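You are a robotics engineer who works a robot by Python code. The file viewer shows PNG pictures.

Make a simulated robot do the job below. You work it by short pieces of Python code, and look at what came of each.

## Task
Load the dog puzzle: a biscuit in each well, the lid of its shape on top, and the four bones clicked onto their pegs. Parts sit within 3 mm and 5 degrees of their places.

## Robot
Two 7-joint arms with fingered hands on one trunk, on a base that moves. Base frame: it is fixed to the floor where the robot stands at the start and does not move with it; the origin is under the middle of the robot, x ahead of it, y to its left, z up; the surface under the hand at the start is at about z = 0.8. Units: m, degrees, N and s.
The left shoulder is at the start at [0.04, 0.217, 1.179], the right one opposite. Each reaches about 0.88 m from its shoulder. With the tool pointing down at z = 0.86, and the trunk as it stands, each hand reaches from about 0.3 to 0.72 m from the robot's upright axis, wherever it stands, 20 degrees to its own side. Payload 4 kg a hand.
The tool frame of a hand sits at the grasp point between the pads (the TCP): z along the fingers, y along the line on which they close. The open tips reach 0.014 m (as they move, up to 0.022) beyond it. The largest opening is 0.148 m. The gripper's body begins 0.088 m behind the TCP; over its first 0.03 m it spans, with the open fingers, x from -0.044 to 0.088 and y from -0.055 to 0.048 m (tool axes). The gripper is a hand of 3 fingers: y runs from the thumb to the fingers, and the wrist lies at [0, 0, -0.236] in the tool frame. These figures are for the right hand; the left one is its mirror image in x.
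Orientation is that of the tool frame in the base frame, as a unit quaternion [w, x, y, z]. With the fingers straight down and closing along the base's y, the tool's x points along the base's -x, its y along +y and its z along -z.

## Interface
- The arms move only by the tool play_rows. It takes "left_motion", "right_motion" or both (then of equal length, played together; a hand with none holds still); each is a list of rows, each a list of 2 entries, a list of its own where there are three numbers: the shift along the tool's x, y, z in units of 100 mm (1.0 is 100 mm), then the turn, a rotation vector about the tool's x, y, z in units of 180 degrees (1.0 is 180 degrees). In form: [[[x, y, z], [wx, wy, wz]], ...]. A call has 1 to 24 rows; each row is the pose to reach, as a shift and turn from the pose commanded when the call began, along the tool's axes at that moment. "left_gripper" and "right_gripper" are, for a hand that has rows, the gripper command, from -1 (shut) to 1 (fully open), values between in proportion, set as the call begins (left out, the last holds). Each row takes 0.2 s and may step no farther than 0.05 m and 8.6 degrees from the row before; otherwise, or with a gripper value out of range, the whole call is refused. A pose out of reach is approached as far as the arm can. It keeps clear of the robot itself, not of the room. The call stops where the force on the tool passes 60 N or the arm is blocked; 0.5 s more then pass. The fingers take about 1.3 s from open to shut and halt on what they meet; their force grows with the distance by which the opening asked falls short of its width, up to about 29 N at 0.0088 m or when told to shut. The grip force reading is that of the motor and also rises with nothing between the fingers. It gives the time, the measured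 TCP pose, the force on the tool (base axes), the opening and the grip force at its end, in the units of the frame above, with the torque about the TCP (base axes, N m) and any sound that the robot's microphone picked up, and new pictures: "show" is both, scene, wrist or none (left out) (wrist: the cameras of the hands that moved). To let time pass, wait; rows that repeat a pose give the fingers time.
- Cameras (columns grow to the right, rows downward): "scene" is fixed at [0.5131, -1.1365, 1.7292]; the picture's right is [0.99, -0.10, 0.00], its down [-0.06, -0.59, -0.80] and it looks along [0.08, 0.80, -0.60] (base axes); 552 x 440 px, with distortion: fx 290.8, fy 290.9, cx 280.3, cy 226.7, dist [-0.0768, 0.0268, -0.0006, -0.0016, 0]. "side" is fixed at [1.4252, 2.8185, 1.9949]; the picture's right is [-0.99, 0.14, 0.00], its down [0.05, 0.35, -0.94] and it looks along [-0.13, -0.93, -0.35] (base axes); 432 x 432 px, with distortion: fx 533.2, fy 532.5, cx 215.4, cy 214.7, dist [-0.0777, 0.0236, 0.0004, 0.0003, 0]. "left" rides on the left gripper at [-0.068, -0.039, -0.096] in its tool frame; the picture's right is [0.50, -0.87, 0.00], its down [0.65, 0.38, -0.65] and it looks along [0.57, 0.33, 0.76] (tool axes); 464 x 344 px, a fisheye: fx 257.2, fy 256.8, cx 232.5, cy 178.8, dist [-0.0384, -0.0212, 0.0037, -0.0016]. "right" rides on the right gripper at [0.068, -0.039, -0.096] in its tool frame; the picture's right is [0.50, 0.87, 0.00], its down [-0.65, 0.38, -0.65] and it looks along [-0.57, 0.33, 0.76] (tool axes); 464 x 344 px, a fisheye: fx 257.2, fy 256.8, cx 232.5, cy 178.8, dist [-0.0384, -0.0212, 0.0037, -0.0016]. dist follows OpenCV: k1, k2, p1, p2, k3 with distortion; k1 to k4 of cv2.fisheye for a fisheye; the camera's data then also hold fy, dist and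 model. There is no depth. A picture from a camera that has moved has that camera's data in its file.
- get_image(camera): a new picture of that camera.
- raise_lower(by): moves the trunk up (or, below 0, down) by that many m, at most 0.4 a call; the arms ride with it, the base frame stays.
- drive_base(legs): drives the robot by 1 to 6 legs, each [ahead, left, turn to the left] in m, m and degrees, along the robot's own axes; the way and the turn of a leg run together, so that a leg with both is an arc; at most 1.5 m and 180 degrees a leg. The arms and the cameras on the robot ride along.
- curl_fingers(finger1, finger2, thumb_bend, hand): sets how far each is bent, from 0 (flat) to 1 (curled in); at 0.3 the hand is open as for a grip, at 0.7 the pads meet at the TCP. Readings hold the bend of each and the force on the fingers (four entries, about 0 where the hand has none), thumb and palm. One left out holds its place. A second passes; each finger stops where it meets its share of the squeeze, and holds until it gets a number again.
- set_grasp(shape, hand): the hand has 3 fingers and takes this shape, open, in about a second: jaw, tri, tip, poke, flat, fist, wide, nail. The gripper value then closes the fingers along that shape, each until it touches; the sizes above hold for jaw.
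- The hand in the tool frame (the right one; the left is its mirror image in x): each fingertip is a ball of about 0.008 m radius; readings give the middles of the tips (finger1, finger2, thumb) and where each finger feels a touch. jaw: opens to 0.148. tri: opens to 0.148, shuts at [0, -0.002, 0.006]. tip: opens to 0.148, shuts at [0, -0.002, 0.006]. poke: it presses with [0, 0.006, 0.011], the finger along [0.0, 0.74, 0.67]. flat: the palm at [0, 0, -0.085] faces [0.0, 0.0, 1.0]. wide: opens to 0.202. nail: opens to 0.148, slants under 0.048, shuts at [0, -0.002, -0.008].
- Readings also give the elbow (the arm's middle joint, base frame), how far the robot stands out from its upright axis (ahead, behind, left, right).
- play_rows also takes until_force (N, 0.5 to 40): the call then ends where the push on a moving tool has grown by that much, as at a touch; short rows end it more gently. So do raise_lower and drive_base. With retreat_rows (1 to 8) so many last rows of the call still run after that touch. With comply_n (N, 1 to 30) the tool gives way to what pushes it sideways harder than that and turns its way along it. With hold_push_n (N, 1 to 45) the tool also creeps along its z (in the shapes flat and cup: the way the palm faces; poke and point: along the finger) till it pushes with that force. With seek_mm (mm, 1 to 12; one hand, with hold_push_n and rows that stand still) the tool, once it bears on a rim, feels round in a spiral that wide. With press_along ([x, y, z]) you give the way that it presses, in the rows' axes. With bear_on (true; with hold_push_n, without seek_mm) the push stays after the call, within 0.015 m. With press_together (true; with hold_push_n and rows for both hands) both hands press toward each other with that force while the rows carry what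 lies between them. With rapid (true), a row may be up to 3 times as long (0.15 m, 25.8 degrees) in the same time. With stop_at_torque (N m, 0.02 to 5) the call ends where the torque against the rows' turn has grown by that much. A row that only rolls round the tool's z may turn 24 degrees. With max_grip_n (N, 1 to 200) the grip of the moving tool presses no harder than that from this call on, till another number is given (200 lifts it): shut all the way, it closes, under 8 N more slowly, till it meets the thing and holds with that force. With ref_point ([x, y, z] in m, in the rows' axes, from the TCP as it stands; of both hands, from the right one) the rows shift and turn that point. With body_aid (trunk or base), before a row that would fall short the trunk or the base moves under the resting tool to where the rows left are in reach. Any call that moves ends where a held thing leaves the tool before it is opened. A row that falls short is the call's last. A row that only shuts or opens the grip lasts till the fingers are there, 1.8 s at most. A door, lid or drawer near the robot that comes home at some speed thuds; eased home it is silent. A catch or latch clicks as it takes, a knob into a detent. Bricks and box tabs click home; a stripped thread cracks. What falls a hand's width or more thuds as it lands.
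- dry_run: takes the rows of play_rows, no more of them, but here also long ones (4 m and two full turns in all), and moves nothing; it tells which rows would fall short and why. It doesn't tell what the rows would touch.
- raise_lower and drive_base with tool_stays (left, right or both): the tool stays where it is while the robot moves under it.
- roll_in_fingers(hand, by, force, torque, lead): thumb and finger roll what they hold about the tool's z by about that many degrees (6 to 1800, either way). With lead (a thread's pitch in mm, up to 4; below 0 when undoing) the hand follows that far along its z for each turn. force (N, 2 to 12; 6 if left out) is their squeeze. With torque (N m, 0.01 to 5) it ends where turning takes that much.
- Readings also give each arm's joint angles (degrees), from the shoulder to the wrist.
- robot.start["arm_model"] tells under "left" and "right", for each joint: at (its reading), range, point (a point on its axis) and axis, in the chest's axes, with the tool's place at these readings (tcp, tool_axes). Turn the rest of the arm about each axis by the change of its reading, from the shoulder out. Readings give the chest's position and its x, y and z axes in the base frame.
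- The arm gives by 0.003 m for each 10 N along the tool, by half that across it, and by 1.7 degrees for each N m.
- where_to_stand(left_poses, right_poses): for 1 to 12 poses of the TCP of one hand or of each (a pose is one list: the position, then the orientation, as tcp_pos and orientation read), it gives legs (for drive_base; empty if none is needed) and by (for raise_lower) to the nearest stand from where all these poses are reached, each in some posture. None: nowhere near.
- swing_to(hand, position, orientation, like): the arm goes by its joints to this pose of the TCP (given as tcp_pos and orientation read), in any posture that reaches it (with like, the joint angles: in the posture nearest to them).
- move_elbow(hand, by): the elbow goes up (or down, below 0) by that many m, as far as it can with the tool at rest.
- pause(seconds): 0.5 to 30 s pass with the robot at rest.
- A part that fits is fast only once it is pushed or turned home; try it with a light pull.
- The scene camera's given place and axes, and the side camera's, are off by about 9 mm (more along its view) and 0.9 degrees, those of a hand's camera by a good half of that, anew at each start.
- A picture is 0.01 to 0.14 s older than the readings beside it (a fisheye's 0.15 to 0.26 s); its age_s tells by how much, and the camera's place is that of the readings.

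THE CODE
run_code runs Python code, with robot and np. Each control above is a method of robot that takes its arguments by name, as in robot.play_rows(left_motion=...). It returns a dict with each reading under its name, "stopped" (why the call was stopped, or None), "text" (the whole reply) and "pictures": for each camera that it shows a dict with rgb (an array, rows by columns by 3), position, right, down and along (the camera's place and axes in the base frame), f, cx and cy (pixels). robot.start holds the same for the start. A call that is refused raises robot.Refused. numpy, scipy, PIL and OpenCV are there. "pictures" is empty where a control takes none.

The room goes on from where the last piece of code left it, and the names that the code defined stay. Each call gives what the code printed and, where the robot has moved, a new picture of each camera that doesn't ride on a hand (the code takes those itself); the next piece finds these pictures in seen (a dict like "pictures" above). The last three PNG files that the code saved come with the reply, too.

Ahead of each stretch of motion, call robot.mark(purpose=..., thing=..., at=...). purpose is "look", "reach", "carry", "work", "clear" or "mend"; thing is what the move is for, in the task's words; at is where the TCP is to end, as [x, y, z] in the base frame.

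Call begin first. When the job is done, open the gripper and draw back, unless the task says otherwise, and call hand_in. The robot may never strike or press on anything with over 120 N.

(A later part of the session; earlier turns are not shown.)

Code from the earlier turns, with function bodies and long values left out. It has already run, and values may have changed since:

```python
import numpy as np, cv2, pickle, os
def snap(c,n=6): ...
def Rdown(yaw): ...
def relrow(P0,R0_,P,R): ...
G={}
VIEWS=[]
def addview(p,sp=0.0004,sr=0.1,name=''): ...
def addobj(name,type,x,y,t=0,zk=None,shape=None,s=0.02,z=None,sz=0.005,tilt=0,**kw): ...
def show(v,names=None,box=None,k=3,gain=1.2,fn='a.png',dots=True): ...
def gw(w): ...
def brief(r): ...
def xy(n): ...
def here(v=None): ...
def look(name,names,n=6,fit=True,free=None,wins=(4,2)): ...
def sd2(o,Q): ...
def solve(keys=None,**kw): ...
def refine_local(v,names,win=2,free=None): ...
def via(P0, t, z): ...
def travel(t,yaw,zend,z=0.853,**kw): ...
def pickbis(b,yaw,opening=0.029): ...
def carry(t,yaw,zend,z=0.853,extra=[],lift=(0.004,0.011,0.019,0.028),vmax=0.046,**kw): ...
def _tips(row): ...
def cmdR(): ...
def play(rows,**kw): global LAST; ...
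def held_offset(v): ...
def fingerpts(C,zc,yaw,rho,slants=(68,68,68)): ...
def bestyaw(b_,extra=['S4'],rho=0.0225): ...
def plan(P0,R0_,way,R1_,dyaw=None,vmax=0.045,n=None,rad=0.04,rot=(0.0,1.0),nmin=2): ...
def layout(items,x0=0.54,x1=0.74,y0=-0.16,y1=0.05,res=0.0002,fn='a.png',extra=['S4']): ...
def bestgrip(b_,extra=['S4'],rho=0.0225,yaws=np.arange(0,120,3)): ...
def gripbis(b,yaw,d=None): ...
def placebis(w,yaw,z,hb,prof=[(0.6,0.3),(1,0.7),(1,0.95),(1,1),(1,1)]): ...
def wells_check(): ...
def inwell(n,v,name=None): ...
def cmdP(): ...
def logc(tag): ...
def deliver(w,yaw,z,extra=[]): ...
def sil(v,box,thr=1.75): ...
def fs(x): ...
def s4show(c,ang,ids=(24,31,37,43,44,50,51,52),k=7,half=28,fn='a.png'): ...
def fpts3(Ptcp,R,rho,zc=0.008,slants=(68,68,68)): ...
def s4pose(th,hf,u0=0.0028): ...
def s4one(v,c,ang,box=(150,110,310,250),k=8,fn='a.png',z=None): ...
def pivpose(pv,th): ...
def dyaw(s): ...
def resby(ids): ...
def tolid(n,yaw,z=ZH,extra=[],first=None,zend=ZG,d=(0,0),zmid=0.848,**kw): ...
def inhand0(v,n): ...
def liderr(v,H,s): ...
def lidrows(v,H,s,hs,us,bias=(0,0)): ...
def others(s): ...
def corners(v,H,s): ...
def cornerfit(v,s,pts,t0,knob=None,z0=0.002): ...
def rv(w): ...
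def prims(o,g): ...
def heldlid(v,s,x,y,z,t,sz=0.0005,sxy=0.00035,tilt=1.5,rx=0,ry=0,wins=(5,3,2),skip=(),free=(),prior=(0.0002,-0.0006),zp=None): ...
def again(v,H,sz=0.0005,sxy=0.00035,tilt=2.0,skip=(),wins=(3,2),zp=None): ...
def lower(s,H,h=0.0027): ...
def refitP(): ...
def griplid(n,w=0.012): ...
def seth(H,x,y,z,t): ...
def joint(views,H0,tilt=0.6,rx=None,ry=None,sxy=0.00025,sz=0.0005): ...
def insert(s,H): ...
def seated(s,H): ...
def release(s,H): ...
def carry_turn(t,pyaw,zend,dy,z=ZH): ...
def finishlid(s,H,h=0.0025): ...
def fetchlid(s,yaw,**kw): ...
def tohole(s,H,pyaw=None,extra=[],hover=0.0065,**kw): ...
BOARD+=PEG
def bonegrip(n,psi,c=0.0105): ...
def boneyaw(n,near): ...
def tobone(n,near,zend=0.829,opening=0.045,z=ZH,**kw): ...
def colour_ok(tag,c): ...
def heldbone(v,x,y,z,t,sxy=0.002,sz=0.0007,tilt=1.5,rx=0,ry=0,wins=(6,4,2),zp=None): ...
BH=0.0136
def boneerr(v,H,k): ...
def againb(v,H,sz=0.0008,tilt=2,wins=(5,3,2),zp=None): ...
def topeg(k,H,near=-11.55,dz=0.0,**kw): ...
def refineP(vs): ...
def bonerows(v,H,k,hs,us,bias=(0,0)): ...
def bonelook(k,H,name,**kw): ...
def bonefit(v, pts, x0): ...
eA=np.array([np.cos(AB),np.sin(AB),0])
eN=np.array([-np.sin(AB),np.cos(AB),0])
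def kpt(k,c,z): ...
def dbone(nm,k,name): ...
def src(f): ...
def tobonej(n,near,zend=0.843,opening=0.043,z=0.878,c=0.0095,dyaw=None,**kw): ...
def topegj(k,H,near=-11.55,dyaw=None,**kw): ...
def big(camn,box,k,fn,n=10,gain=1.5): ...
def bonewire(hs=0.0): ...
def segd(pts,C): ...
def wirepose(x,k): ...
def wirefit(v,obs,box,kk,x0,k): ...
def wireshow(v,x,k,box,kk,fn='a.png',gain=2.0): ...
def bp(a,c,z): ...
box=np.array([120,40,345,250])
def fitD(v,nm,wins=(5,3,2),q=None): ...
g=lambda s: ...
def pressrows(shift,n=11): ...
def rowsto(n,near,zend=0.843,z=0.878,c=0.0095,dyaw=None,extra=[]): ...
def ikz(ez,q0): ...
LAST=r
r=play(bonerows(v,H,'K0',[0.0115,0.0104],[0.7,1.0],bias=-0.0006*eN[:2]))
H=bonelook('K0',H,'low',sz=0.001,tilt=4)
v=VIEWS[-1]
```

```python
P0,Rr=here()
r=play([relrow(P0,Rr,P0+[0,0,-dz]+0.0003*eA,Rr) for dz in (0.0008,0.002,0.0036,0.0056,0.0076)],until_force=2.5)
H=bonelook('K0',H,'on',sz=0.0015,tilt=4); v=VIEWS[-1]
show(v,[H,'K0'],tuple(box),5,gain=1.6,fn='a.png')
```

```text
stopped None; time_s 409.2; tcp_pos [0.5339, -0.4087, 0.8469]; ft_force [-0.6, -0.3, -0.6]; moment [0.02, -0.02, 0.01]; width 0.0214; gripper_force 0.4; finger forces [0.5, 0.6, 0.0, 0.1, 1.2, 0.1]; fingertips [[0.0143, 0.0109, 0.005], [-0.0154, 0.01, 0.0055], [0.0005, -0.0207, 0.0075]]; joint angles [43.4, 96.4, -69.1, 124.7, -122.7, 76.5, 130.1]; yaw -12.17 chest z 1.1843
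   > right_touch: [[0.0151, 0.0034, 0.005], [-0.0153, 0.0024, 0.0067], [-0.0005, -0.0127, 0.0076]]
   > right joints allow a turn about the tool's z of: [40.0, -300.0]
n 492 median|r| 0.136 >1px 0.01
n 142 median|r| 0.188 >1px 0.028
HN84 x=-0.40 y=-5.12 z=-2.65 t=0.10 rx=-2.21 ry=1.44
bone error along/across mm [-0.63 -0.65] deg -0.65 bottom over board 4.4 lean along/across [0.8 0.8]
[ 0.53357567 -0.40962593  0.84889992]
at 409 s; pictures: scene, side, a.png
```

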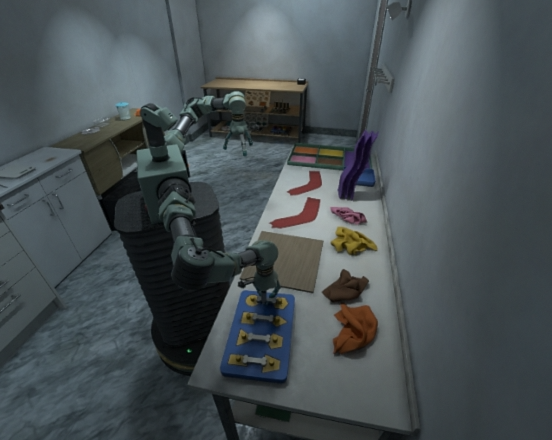

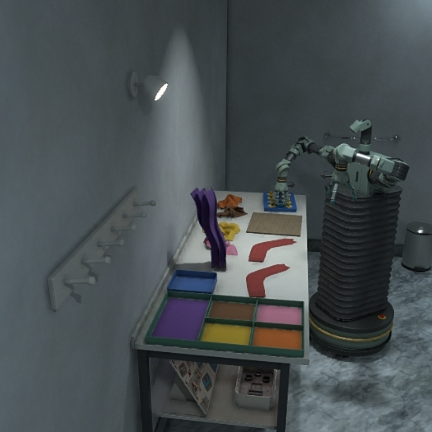

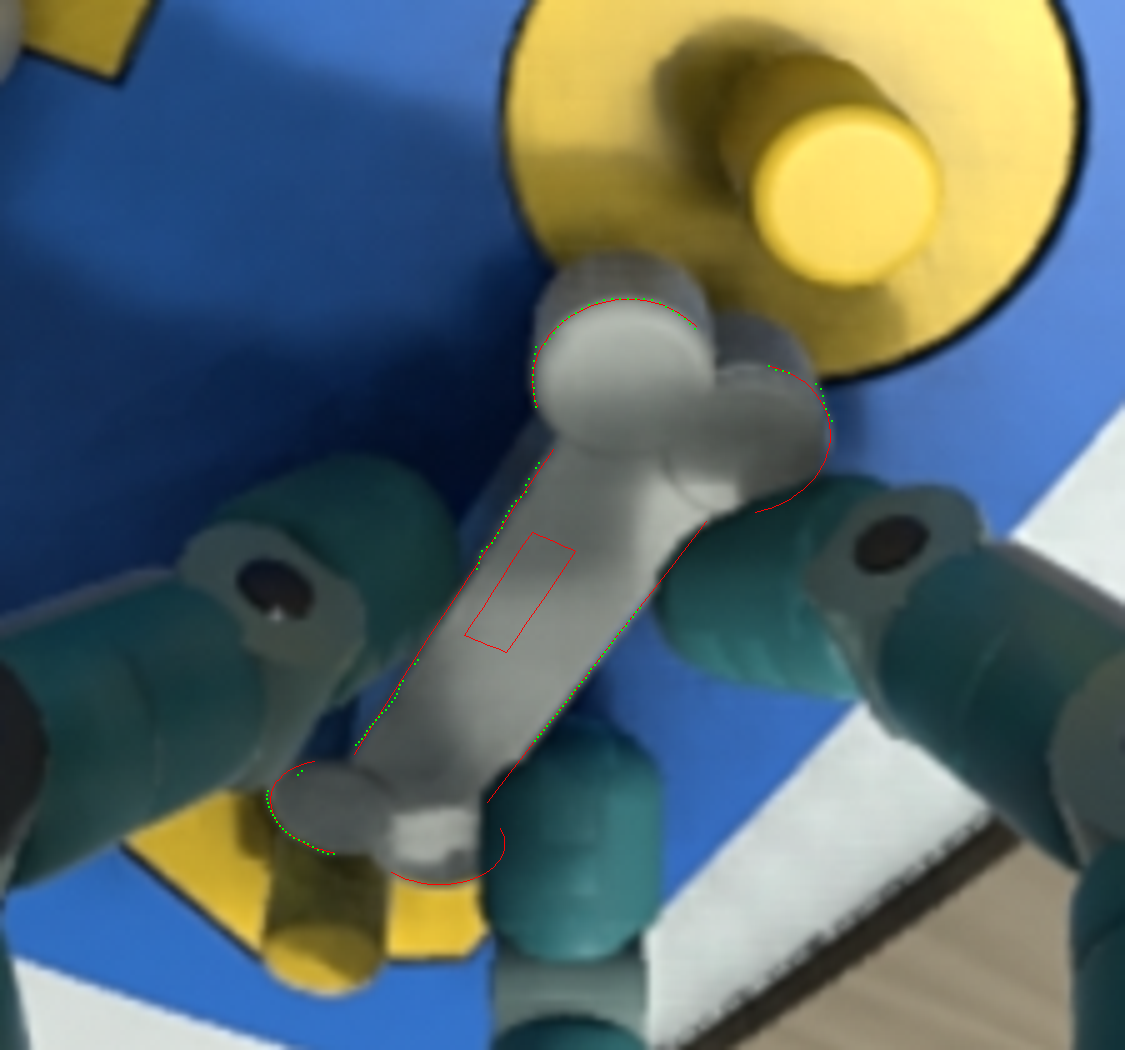

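```python
P0,Rr=here()
robot.mark(purpose='work',thing='bone',at=[float(P0[0]),float(P0[1]),0.8425])
r=play(pressrows(0.0003*eN+0.0004*eA,n=14),max_grip_n=200,until_force=11)
v=look('K0 press',[b for b in BOARD if b!='K0'],wins=(4,2),n=12)
fitD(v,'D0',q=(-0.0004,-0.0052,0.3)); boneerr(v,'D0','K0')
show(v,['D0','K0'],tuple(box),5,gain=1.6,fn='a.png')
```

```text
stopped stopped in row 11 (right hand): the force on the tool changed by as much as was asked; the commanded pose now lies on the row's line, as far along as the tool got; time_s 411.9; tcp_pos [0.5328, -0.4101, 0.8418]; ft_force [-0.8, 0.2, 1.6]; moment [-0.03, 0.0, 0.01]; width 0.0225; gripper_force 1.5; finger forces [1.1, 0.9, 0.1, 0.0, 2.9, 0.1]; fingertips [[0.0143, 0.0109, 0.005], [-0.0137, 0.0111, 0.0056], [0.0004, -0.0195, 0.0061]]; joint angles [42.9, 95.0, -68.5, 124.3, -124.8, 79.3, 130.3]; yaw -12.29 chest z 1.1843
   > right_touch: [[0.0151, 0.0041, 0.0051], [-0.0156, 0.0041, 0.0049], [0.0002, -0.0131, 0.0069]]
   > right joints allow a turn about the tool's z of: [40.0, -300.0]
   > stopped in row 11 (right hand): the force on the tool changed by as much as was asked; the commanded pose now lies on the row's line, as far along as the tool got
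n 497 median|r| 0.108 >1px 0.022
n 149 median|r| 0.206 >1px 0.027
(array([-0.00022531, -0.00442184,  0.00121192]), np.float64(0.4309570897562409)) tcp over board 14.7
bone error along/across mm [-0.06 -0.34] deg -0.34 bottom over board 2.4 lean along/across [-0.1  1.9]
at 412 s; pictures: scene, side, a.png
```

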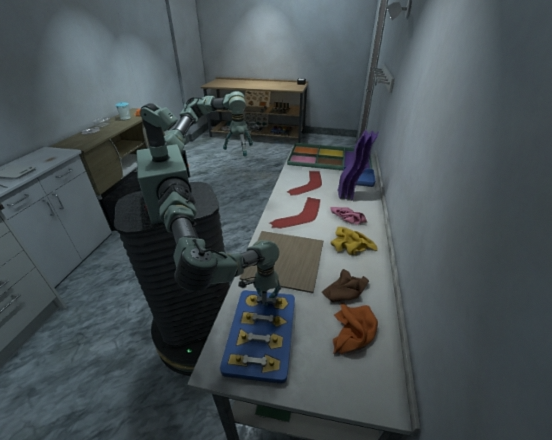

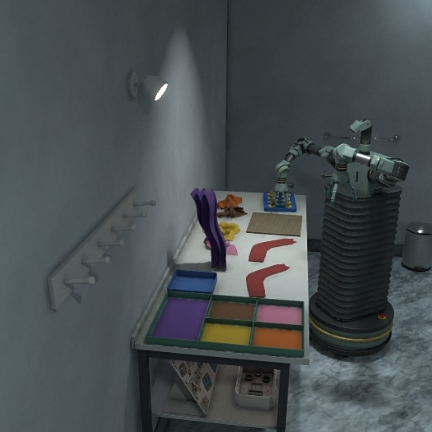

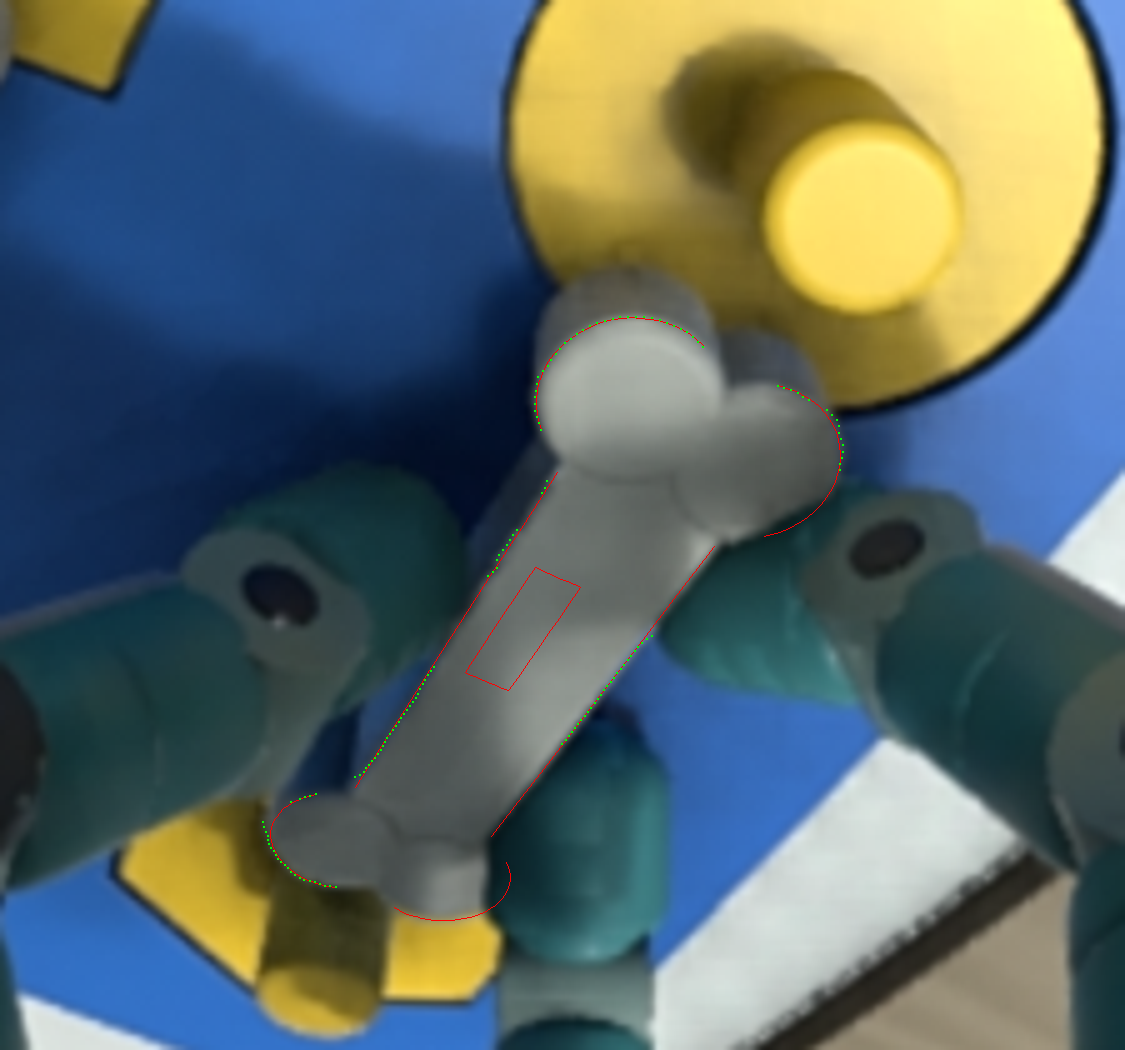

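```python
P0,Rr=here()
robot.mark(purpose='work',thing='bone',at=[float(P0[0]),float(P0[1]),0.8425])
r=play([relrow(P0,Rr,P0+[0,0,z]+c*eN,Rr) for z,c in ((0.0006,0.0015),(0.003,0.002),(0.0052,0.002))],right_gripper=gw(0.034))
v=look('K0 regrip',[b for b in BOARD if b!='K0'],wins=(4,2),n=12)
fitD(v,'D0',wins=(4,2)); boneerr(v,'D0','K0')
show(v,['D0','K0'],tuple(box),5,gain=1.6,fn='a.png')
```

```text
stopped None; time_s 413.0; tcp_pos [0.5355, -0.4078, 0.8486]; ft_force [-0.1, 0.3, 1.6]; moment [0.0, -0.06, 0.0]; width 0.0341; gripper_force 0.0; finger forces [0.0, 0.1, 0.0, 0.0, 0.0, 0.0]; fingertips [[0.0206, 0.0134, 0.0052], [-0.0199, 0.0125, 0.0047], [-0.0007, -0.0252, 0.0058]]; joint angles [43.3, 95.2, -67.9, 124.4, -123.9, 79.7, 129.8]; yaw -12.29 chest z 1.1843
   > right joints allow a turn about the tool's z of: [40.0, -300.0]
n 470 median|r| 0.116 >1px 0.009
n 230 median|r| 0.156 >1px 0.017
(array([-0.00097919, -0.006444  , -0.00402879]), np.float64(1.651232042497199)) tcp over board 20.0
bone error along/across mm [-0.12  0.09] deg 0.86 bottom over board 2.3 lean along/across [-0.3  1.8]
at 413 s; pictures: scene, side, a.png
```

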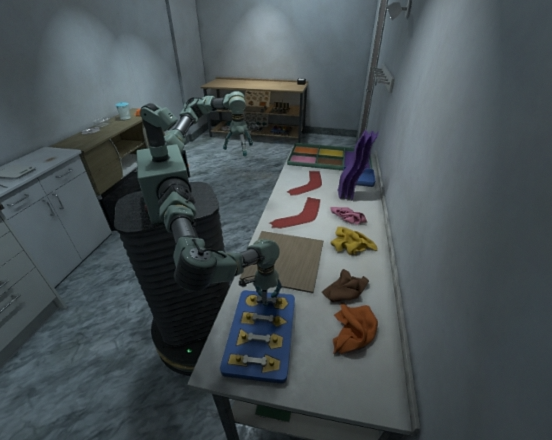

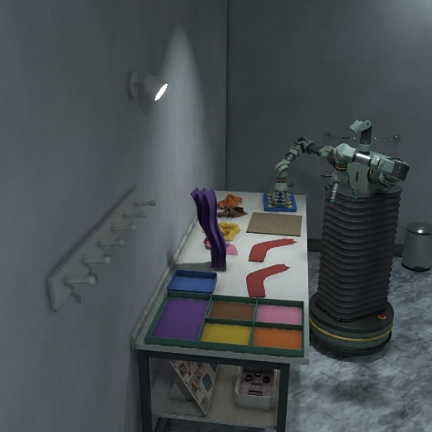

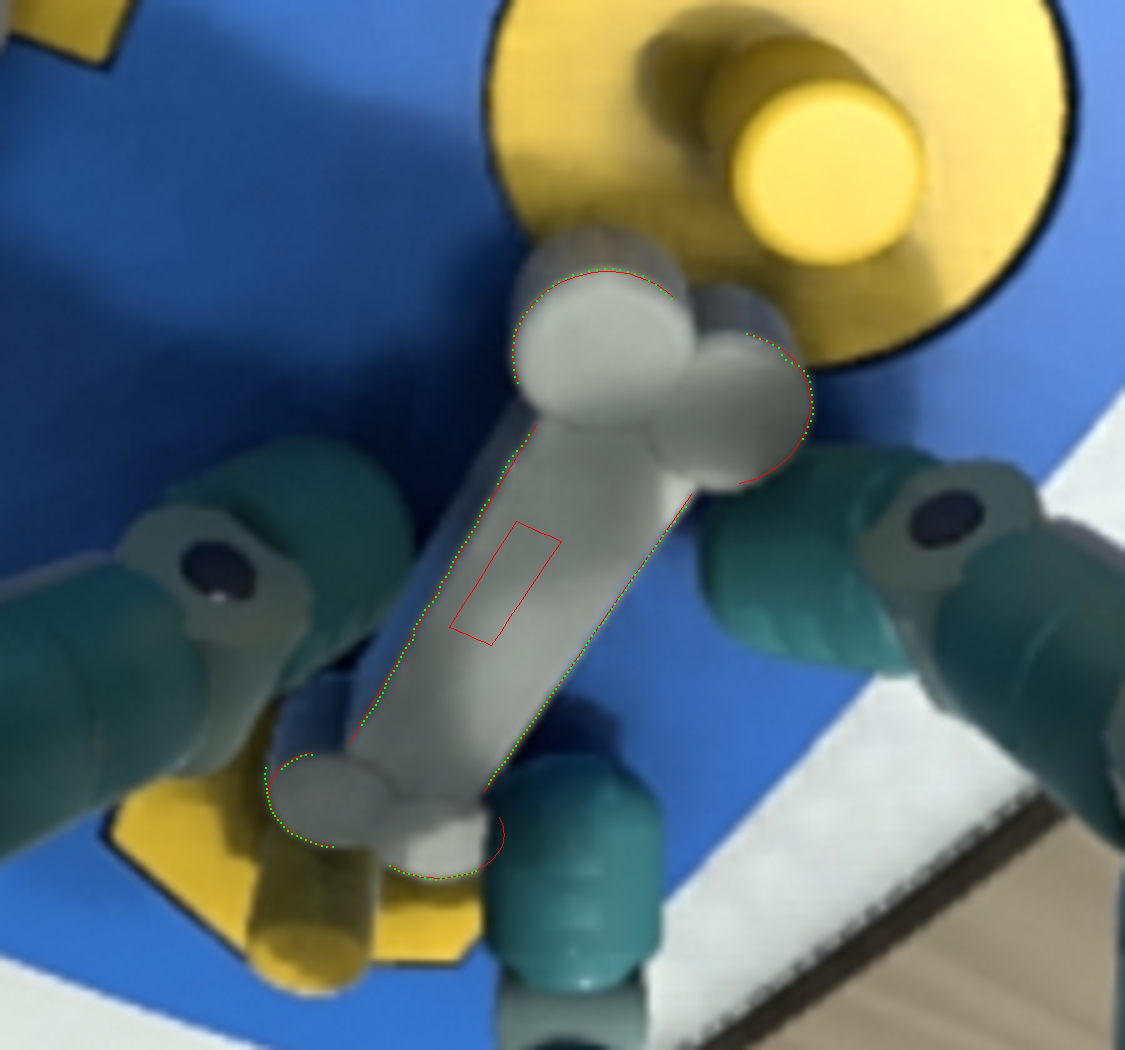

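```python
P0,Rr=here()
sh=-0.001*eN-0.0007*eA
rows=[relrow(P0,Rr,P0+[0,0,-dz]+sh,Rdown(-11.6)) for dz in [0.0015+0.001*i for i in range(13)]]
r=play(rows,right_gripper=gw(0.0195),max_grip_n=12,until_force=12)
v=look('K0 press2',[b for b in BOARD if b!='K0'],wins=(4,2),n=12)
addobj('D0','bone',*xy('K0'),-11.55,None,s=0.002,z=G['z_board']+BH+0.001,sz=0.002,tilt=2)
fitD(v,'D0',wins=(5,3,2)); boneerr(v,'D0','K0')
show(v,['D0','K0'],tuple(box),5,gain=1.6,fn='a.png')
```

```text
stopped stopped in row 12 (right hand): the force on the tool changed by as much as was asked; the commanded pose now lies on the row's line, as far along as the tool got; time_s 416.0; tcp_pos [0.5339, -0.4082, 0.8429]; ft_force [-0.9, 0.2, 3.2]; moment [-0.07, 0.02, -0.01]; width 0.0235; gripper_force 12.5; finger forces [7.3, 6.4, 0.1, 0.1, 14.1, 0.0]; fingertips [[0.0095, 0.0073, 0.0037], [-0.0103, 0.0068, 0.0035], [-0.0005, -0.0204, 0.005]]; joint angles [42.7, 94.5, -68.1, 124.3, -125.1, 80.0, 130.0]; yaw -11.71 chest z 1.1843
   > right_touch: [[0.01, 0.0007, 0.0038], [-0.0095, 0.0013, 0.0028], [0.0003, -0.0144, 0.0045]]
   > right joints allow a turn about the tool's z of: [40.0, -300.0]
   > heard: snap
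   > stopped in row 12 (right hand): the force on the tool changed by as much as was asked; the commanded pose now lies on the row's line, as far along as the tool got
n 493 median|r| 0.117 >1px 0.01
n 133 median|r| 0.21 >1px 0.038
(array([-0.00058313, -0.00661256,  0.00033048]), np.float64(0.5493052528528484)) tcp over board 14.6
bone error along/across mm [-0.25 -0.06] deg 0.22 bottom over board 1.4 lean along/across [-0.2  1.1]
at 416 s; pictures: scene, side, a.png
```

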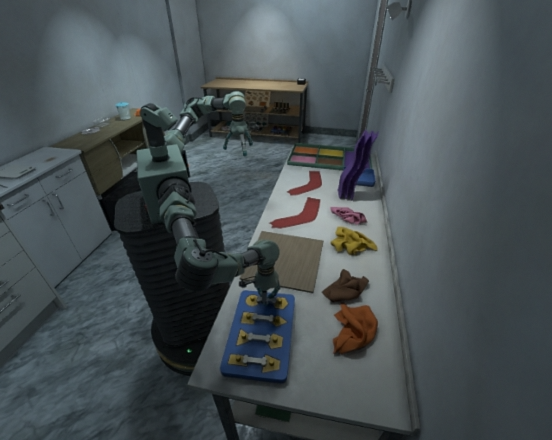

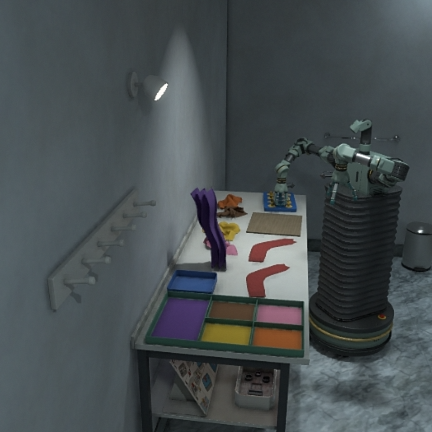

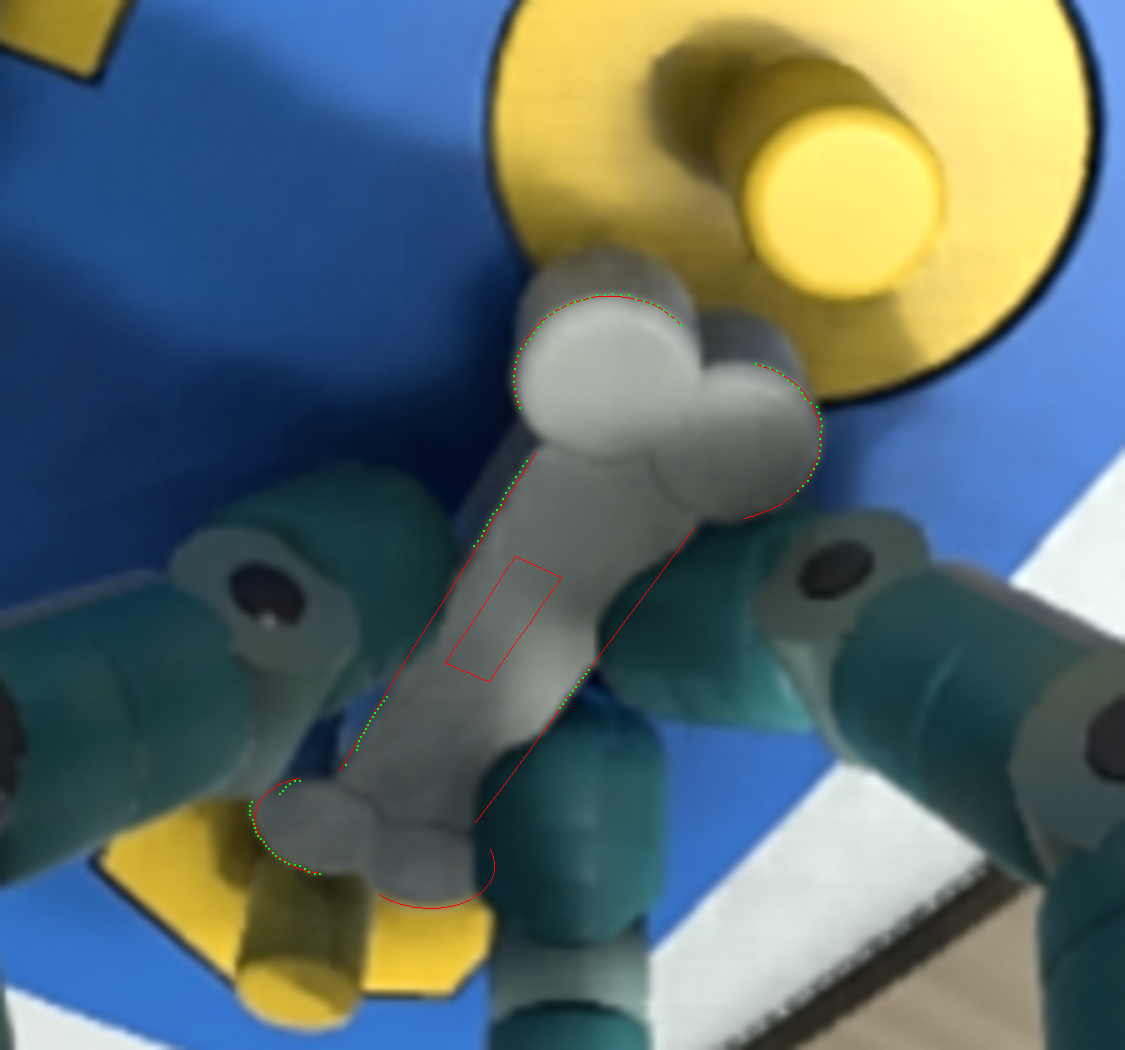

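```python
P0,Rr=here()
robot.mark(purpose='work',thing='bone',at=[float(a) for a in P0+[0,0,0.0035]])
r=play([relrow(P0,Rr,P0+[0,0,z],Rr) for z in (0.0011,0.0022,0.0033,0.0033,0.0033)],until_force=6)
v=dbone('D0','K0','pull')
```

```text
stopped None; time_s 417.8; tcp_pos [0.5343, -0.4078, 0.8439]; ft_force [-0.4, 1.4, 0.5]; moment [-0.03, 0.01, 0.01]; width 0.0245; gripper_force 12.8; finger forces [7.3, 7.6, 0.0, 0.1, 13.3, 0.1]; fingertips [[0.0095, 0.0073, 0.0037], [-0.0105, 0.0071, 0.0032], [-0.0005, -0.0204, 0.005]]; joint angles [42.8, 94.7, -68.0, 124.4, -124.9, 79.9, 129.9]; yaw -11.71 chest z 1.1843
   > left_mean force: [0.01, 0.14, 0.05]
   > right_mean force: [-0.26, 1.44, -0.05]
   > right_touch: [[0.0107, 0.0005, 0.0031], [-0.0109, 0.002, 0.0028], [-0.0001, -0.0148, 0.0051]]
   > right joints allow a turn about the tool's z of: [40.0, -300.0]
n 478 median|r| 0.118 >1px 0.008
[ 0.53431365 -0.40754704  0.84384648]
bone error along/across mm [-0.28 -0.12] deg 0.07 bottom over board 1.4 lean along/across [-0.1  1.1]
at 418 s; pictures: scene, side, a.png
```

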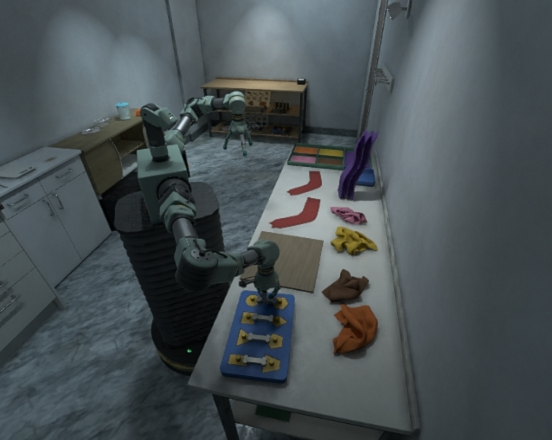

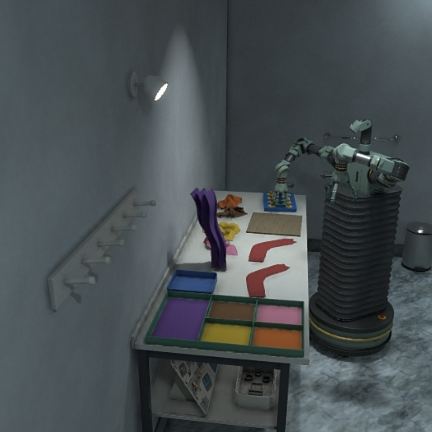

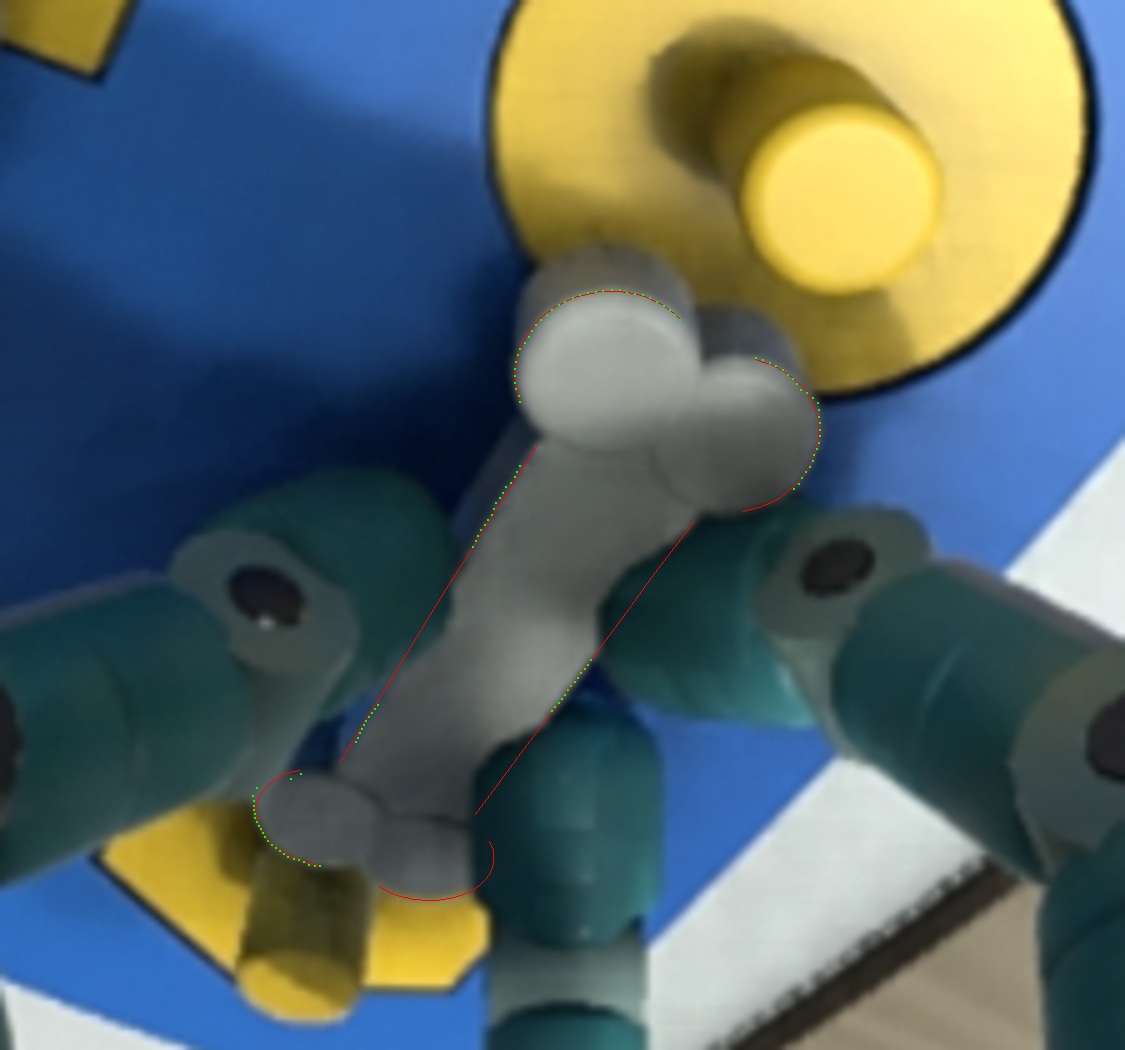

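```python
P0,Rr=here()
r=play([relrow(P0,Rr,P0+[0,0,z]+0.0005*eN,Rr) for z in (0.001,0.002,0.002,0.002)],until_force=3.5)
v=dbone('D0','K0','pull2')
```

```text
stopped None; time_s 419.5; tcp_pos [0.5347, -0.4083, 0.8469]; ft_force [0.9, 0.7, -1.0]; moment [0.0, 0.0, -0.01]; width 0.0246; gripper_force 12.1; finger forces [7.1, 7.2, 0.0, 0.1, 14.0, 0.0]; fingertips [[0.0095, 0.0073, 0.0037], [-0.0105, 0.0071, 0.0032], [-0.0005, -0.0204, 0.005]]; joint angles [42.9, 94.9, -67.8, 124.6, -124.6, 80.1, 129.6]; yaw -11.71 chest z 1.1843
   > left_mean force: [0.09, -0.1, -0.2]
   > right_mean force: [-0.09, 0.27, 0.18]
   > right_touch: [[0.0096, 0.0009, 0.0033], [-0.0107, 0.0008, 0.0041], [-0.0001, -0.0147, 0.0046]]
   > right joints allow a turn about the tool's z of: [40.0, -300.0]
   > heard: pop
n 477 median|r| 0.123 >1px 0.006
[ 0.53396207 -0.40785237  0.84759201]
bone error along/across mm [-0.71 -0.6 ] deg -0.07 bottom over board 5.7 lean along/across [0.  0.5]
at 419 s; pictures: scene, side, a.png
```

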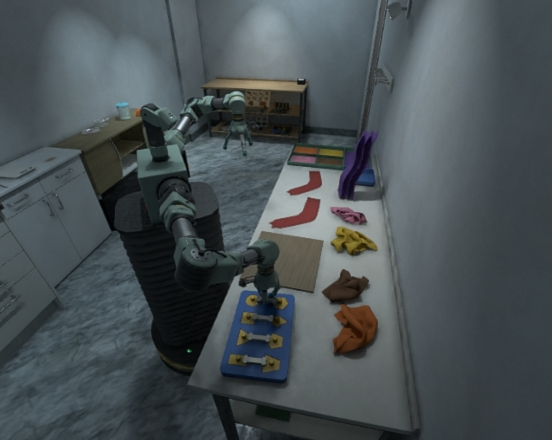

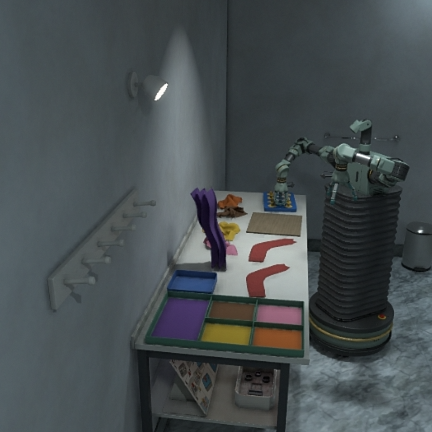

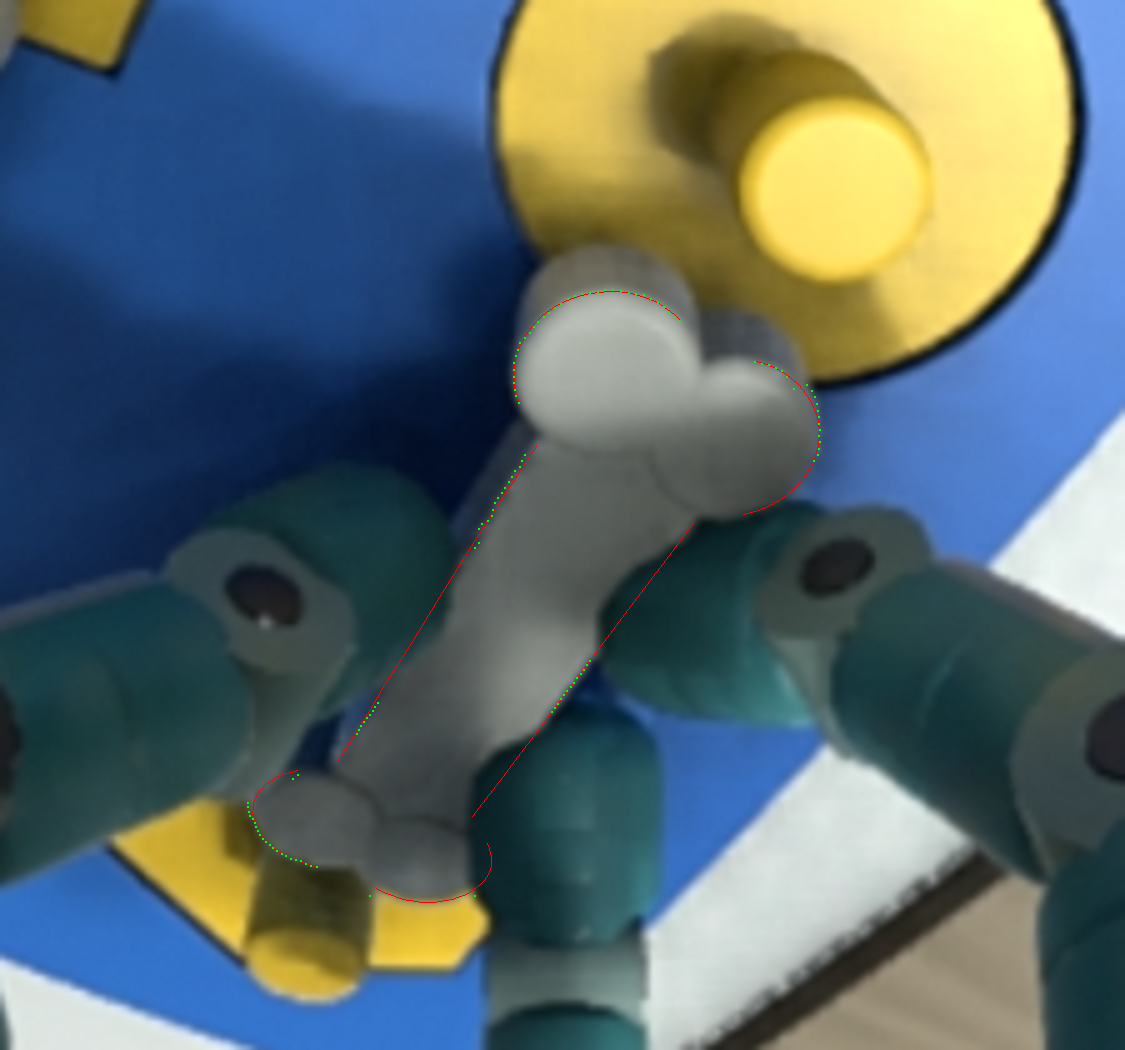

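```python
P0,Rr=here(); q,tt=inhand0(v,'D0')
robot.mark(purpose='mend',thing='bone',at=[float(a) for a in P0+[0,0,0.008]])
r=play([relrow(P0,Rr,P0+[0,0,z],Rr) for z in (0.003,0.0062,0.008)])
v=look('K0 clear',[b for b in BOARD if b!='K0'],wins=(4,2),n=12); print(here()[0])
H=heldbone(v,q[0],q[1],q[2],tt,sz=0.001,tilt=3,wins=(5,3,2)); boneerr(v,H,'K0')
show(v,[H,'K0'],tuple(box),5,gain=1.6,fn='a.png')
```

```text
stopped None; time_s 420.5; tcp_pos [0.5333, -0.4086, 0.8542]; ft_force [0.2, -0.3, -1.2]; moment [0.03, 0.02, 0.03]; width 0.0246; gripper_force 12.2; finger forces [7.0, 7.0, 0.0, 0.1, 14.0, 0.0]; fingertips [[0.0095, 0.0073, 0.0037], [-0.0105, 0.0071, 0.0032], [-0.0005, -0.0204, 0.005]]; joint angles [43.4, 95.5, -66.9, 125.2, -124.2, 81.4, 129.1]; yaw -11.71 chest z 1.1843
   > right_touch: [[0.0099, 0.0003, 0.0041], [-0.0108, 0.001, 0.0042], [0.0005, -0.0152, 0.0051]]
   > right joints allow a turn about the tool's z of: [40.0, -300.0]
n 473 median|r| 0.131 >1px 0.032
[ 0.53348423 -0.40803456  0.85373411]
n 96 median|r| 0.271 >1px 0.083
HN85 x=-1.09 y=-7.46 z=0.65 t=-0.47 rx=0.47 ry=0.76
bone error along/across mm [-1.7  -1.26] deg -0.7 bottom over board 12.7 lean along/across [ 0.7 -0.2]
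at 420 s; pictures: scene, side, a.png
```

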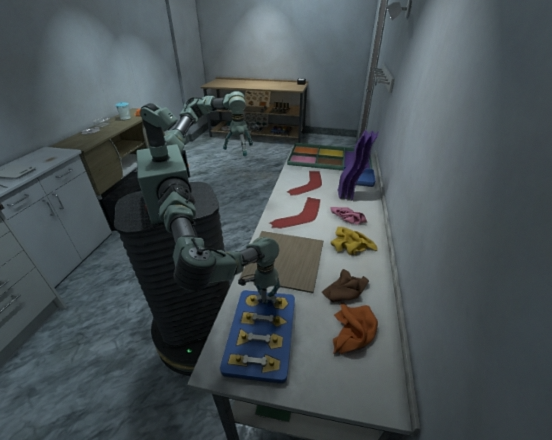

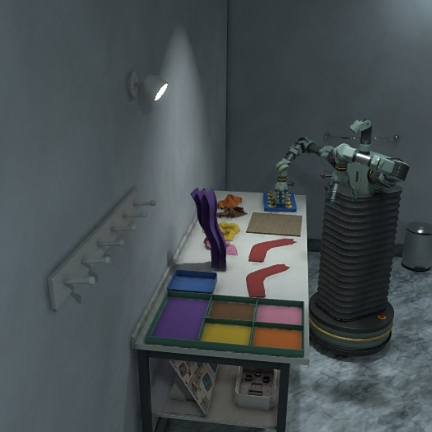

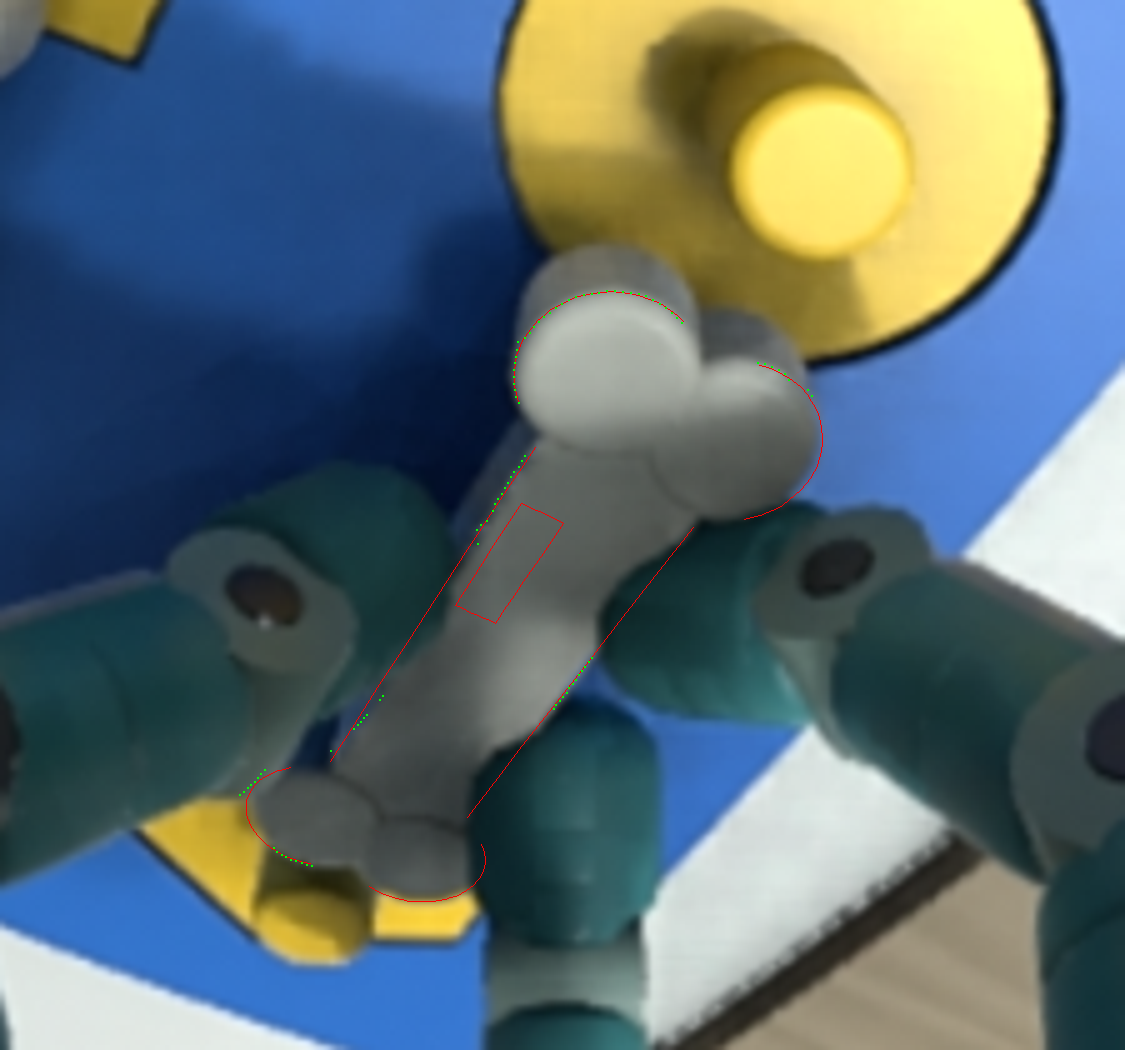

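```python
P0,Rr=here(); tgt=np.array([0.5344,-0.4077])
rows=[relrow(P0,Rr,np.r_[P0[:2]+(tgt-P0[:2])*u,P0[2]+z],Rr) for u,z in ((0.3,0.004),(0.7,0.008),(1,0.008),(1,0.004),(1,0.001),(1,0.001))]
r=play(rows)
v=look('K0 low2',[b for b in BOARD if b!='K0'],wins=(4,2),n=12); print(here()[0], (here()[0][:2]-tgt)*1000)
H=heldbone(v,q[0],q[1],q[2]-0.0004,tt,sz=0.0005,tilt=2,wins=(2,2)); boneerr(v,H,'K0')
show(v,[H,'K0'],tuple(box),5,gain=1.6,fn='a.png')
```

```text
stopped None; time_s 421.8; tcp_pos [0.534, -0.4082, 0.8547]; ft_force [-0.8, 0.7, 0.5]; moment [0.0, 0.01, -0.02]; width 0.0246; gripper_force 12.2; finger forces [7.1, 7.0, 0.0, 0.1, 14.1, 0.0]; fingertips [[0.0095, 0.0073, 0.0037], [-0.0105, 0.0071, 0.0032], [-0.0005, -0.0204, 0.005]]; joint angles [43.4, 95.5, -66.5, 125.0, -124.0, 81.8, 128.7]; yaw -11.71 chest z 1.1843
   > right_touch: [[0.0104, 0.0009, 0.0035], [-0.0109, 0.0013, 0.0039], [-0.0001, -0.0148, 0.0047]]
   > right joints allow a turn about the tool's z of: [40.0, -300.0]
n 461 median|r| 0.122 >1px 0.024
[ 0.53499921 -0.40775043  0.85794011] [ 0.59921267 -0.05042891]
n 92 median|r| 0.183 >1px 0.076
n 92 median|r| 0.176 >1px 0.054
HN86 x=-0.54 y=-6.83 z=-0.56 t=0.16 rx=-0.27 ry=-0.17
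bone error along/across mm [ 0.48 -0.24] deg -0.13 bottom over board 15.7 lean along/across [-0.1  0.6]
at 422 s; pictures: scene, side, a.png
```

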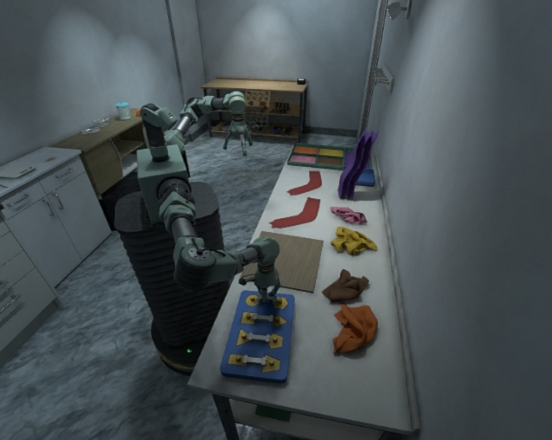

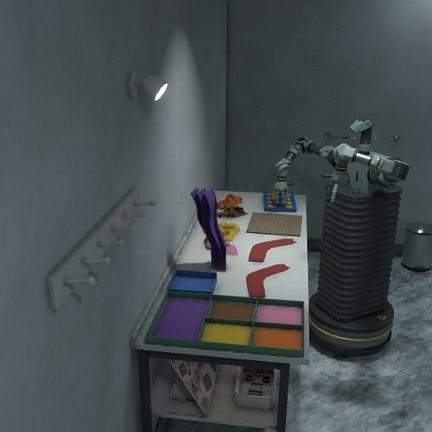

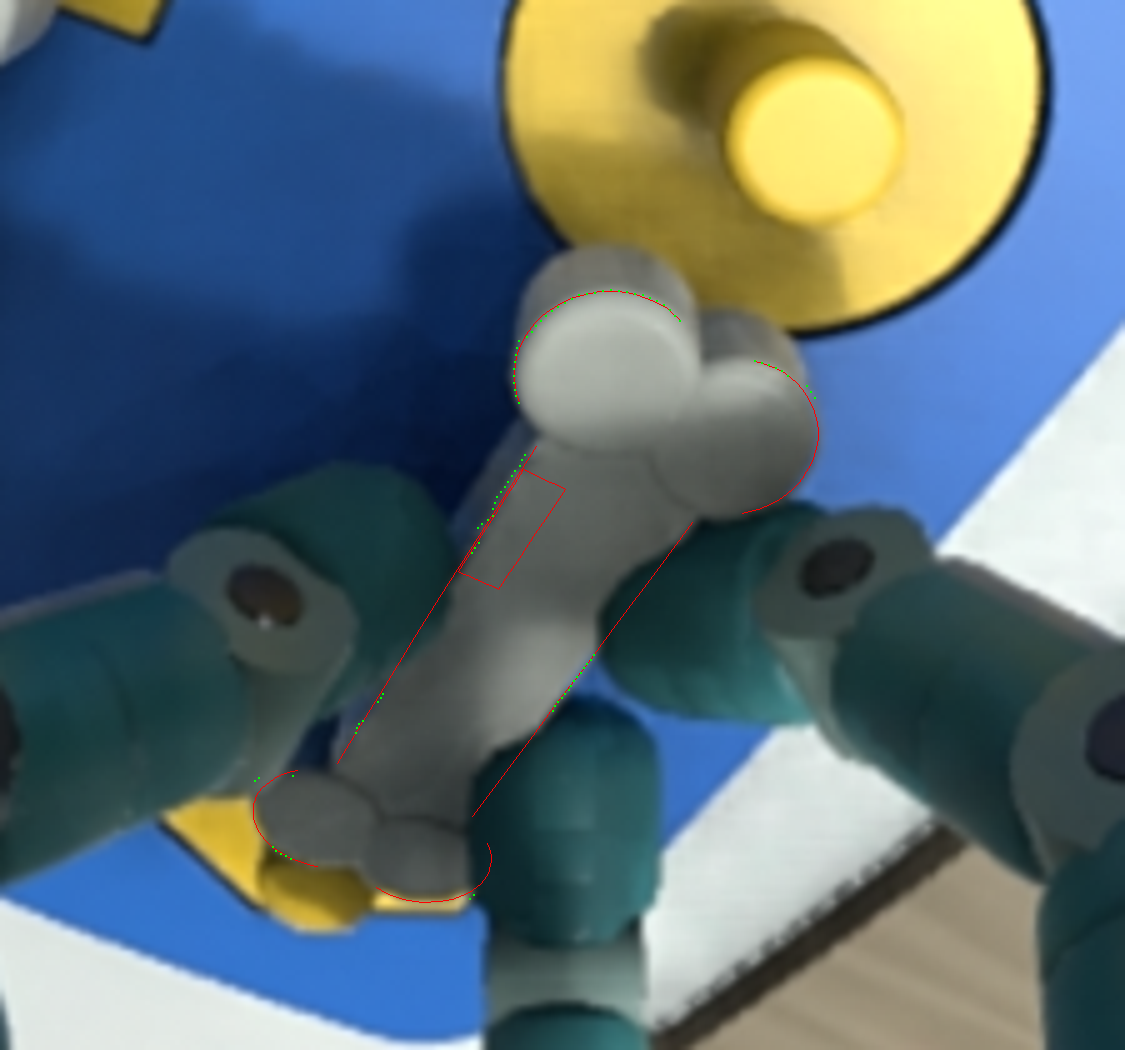

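```python
P0,Rr=here()
robot.mark(purpose='mend',thing='bone',at=[float(a) for a in kpt('K0',0.0065,0.843)])
r=play([relrow(P0,Rr,P0+[0,0,-dz]-0.0004*eA,Rr) for dz in (0.0025,0.005,0.0065,0.008,0.010,0.012)],until_force=3)
H=bonelook('K0',H,'on2',sz=0.0006,tilt=2,wins=(2,2)); v=VIEWS[-1]
show(v,[H,'K0'],tuple(box),5,gain=1.6,fn='a.png')
```

```text
stopped None; time_s 423.3; tcp_pos [0.5345, -0.4077, 0.8445]; ft_force [-0.2, 0.8, 2.1]; moment [-0.02, 0.01, 0.02]; width 0.0249; gripper_force 12.1; finger forces [7.3, 7.1, 0.0, 0.0, 14.3, 0.0]; fingertips [[0.0095, 0.0073, 0.0037], [-0.0105, 0.0071, 0.0032], [-0.0005, -0.0204, 0.005]]; joint angles [42.4, 94.7, -67.6, 124.4, -124.8, 79.9, 129.9]; yaw -11.71 chest z 1.1844
   > right_touch: [[0.0098, 0.0008, 0.0043], [-0.011, 0.001, 0.004], [-0.0001, -0.0152, 0.0052]]
   > right joints allow a turn about the tool's z of: [40.0, -300.0]
n 475 median|r| 0.135 >1px 0.006
n 123 median|r| 0.154 >1px 0.016
n 126 median|r| 0.161 >1px 0.016
HN87 x=-0.61 y=-7.02 z=-0.29 t=0.07 rx=0.29 ry=0.14
bone error along/across mm [-0.5  -0.09] deg -0.26 bottom over board 3.0 lean along/across [0.2 0. ]
[ 0.53424296 -0.40738245  0.84493199]
at 423 s; pictures: scene, side, a.png
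```

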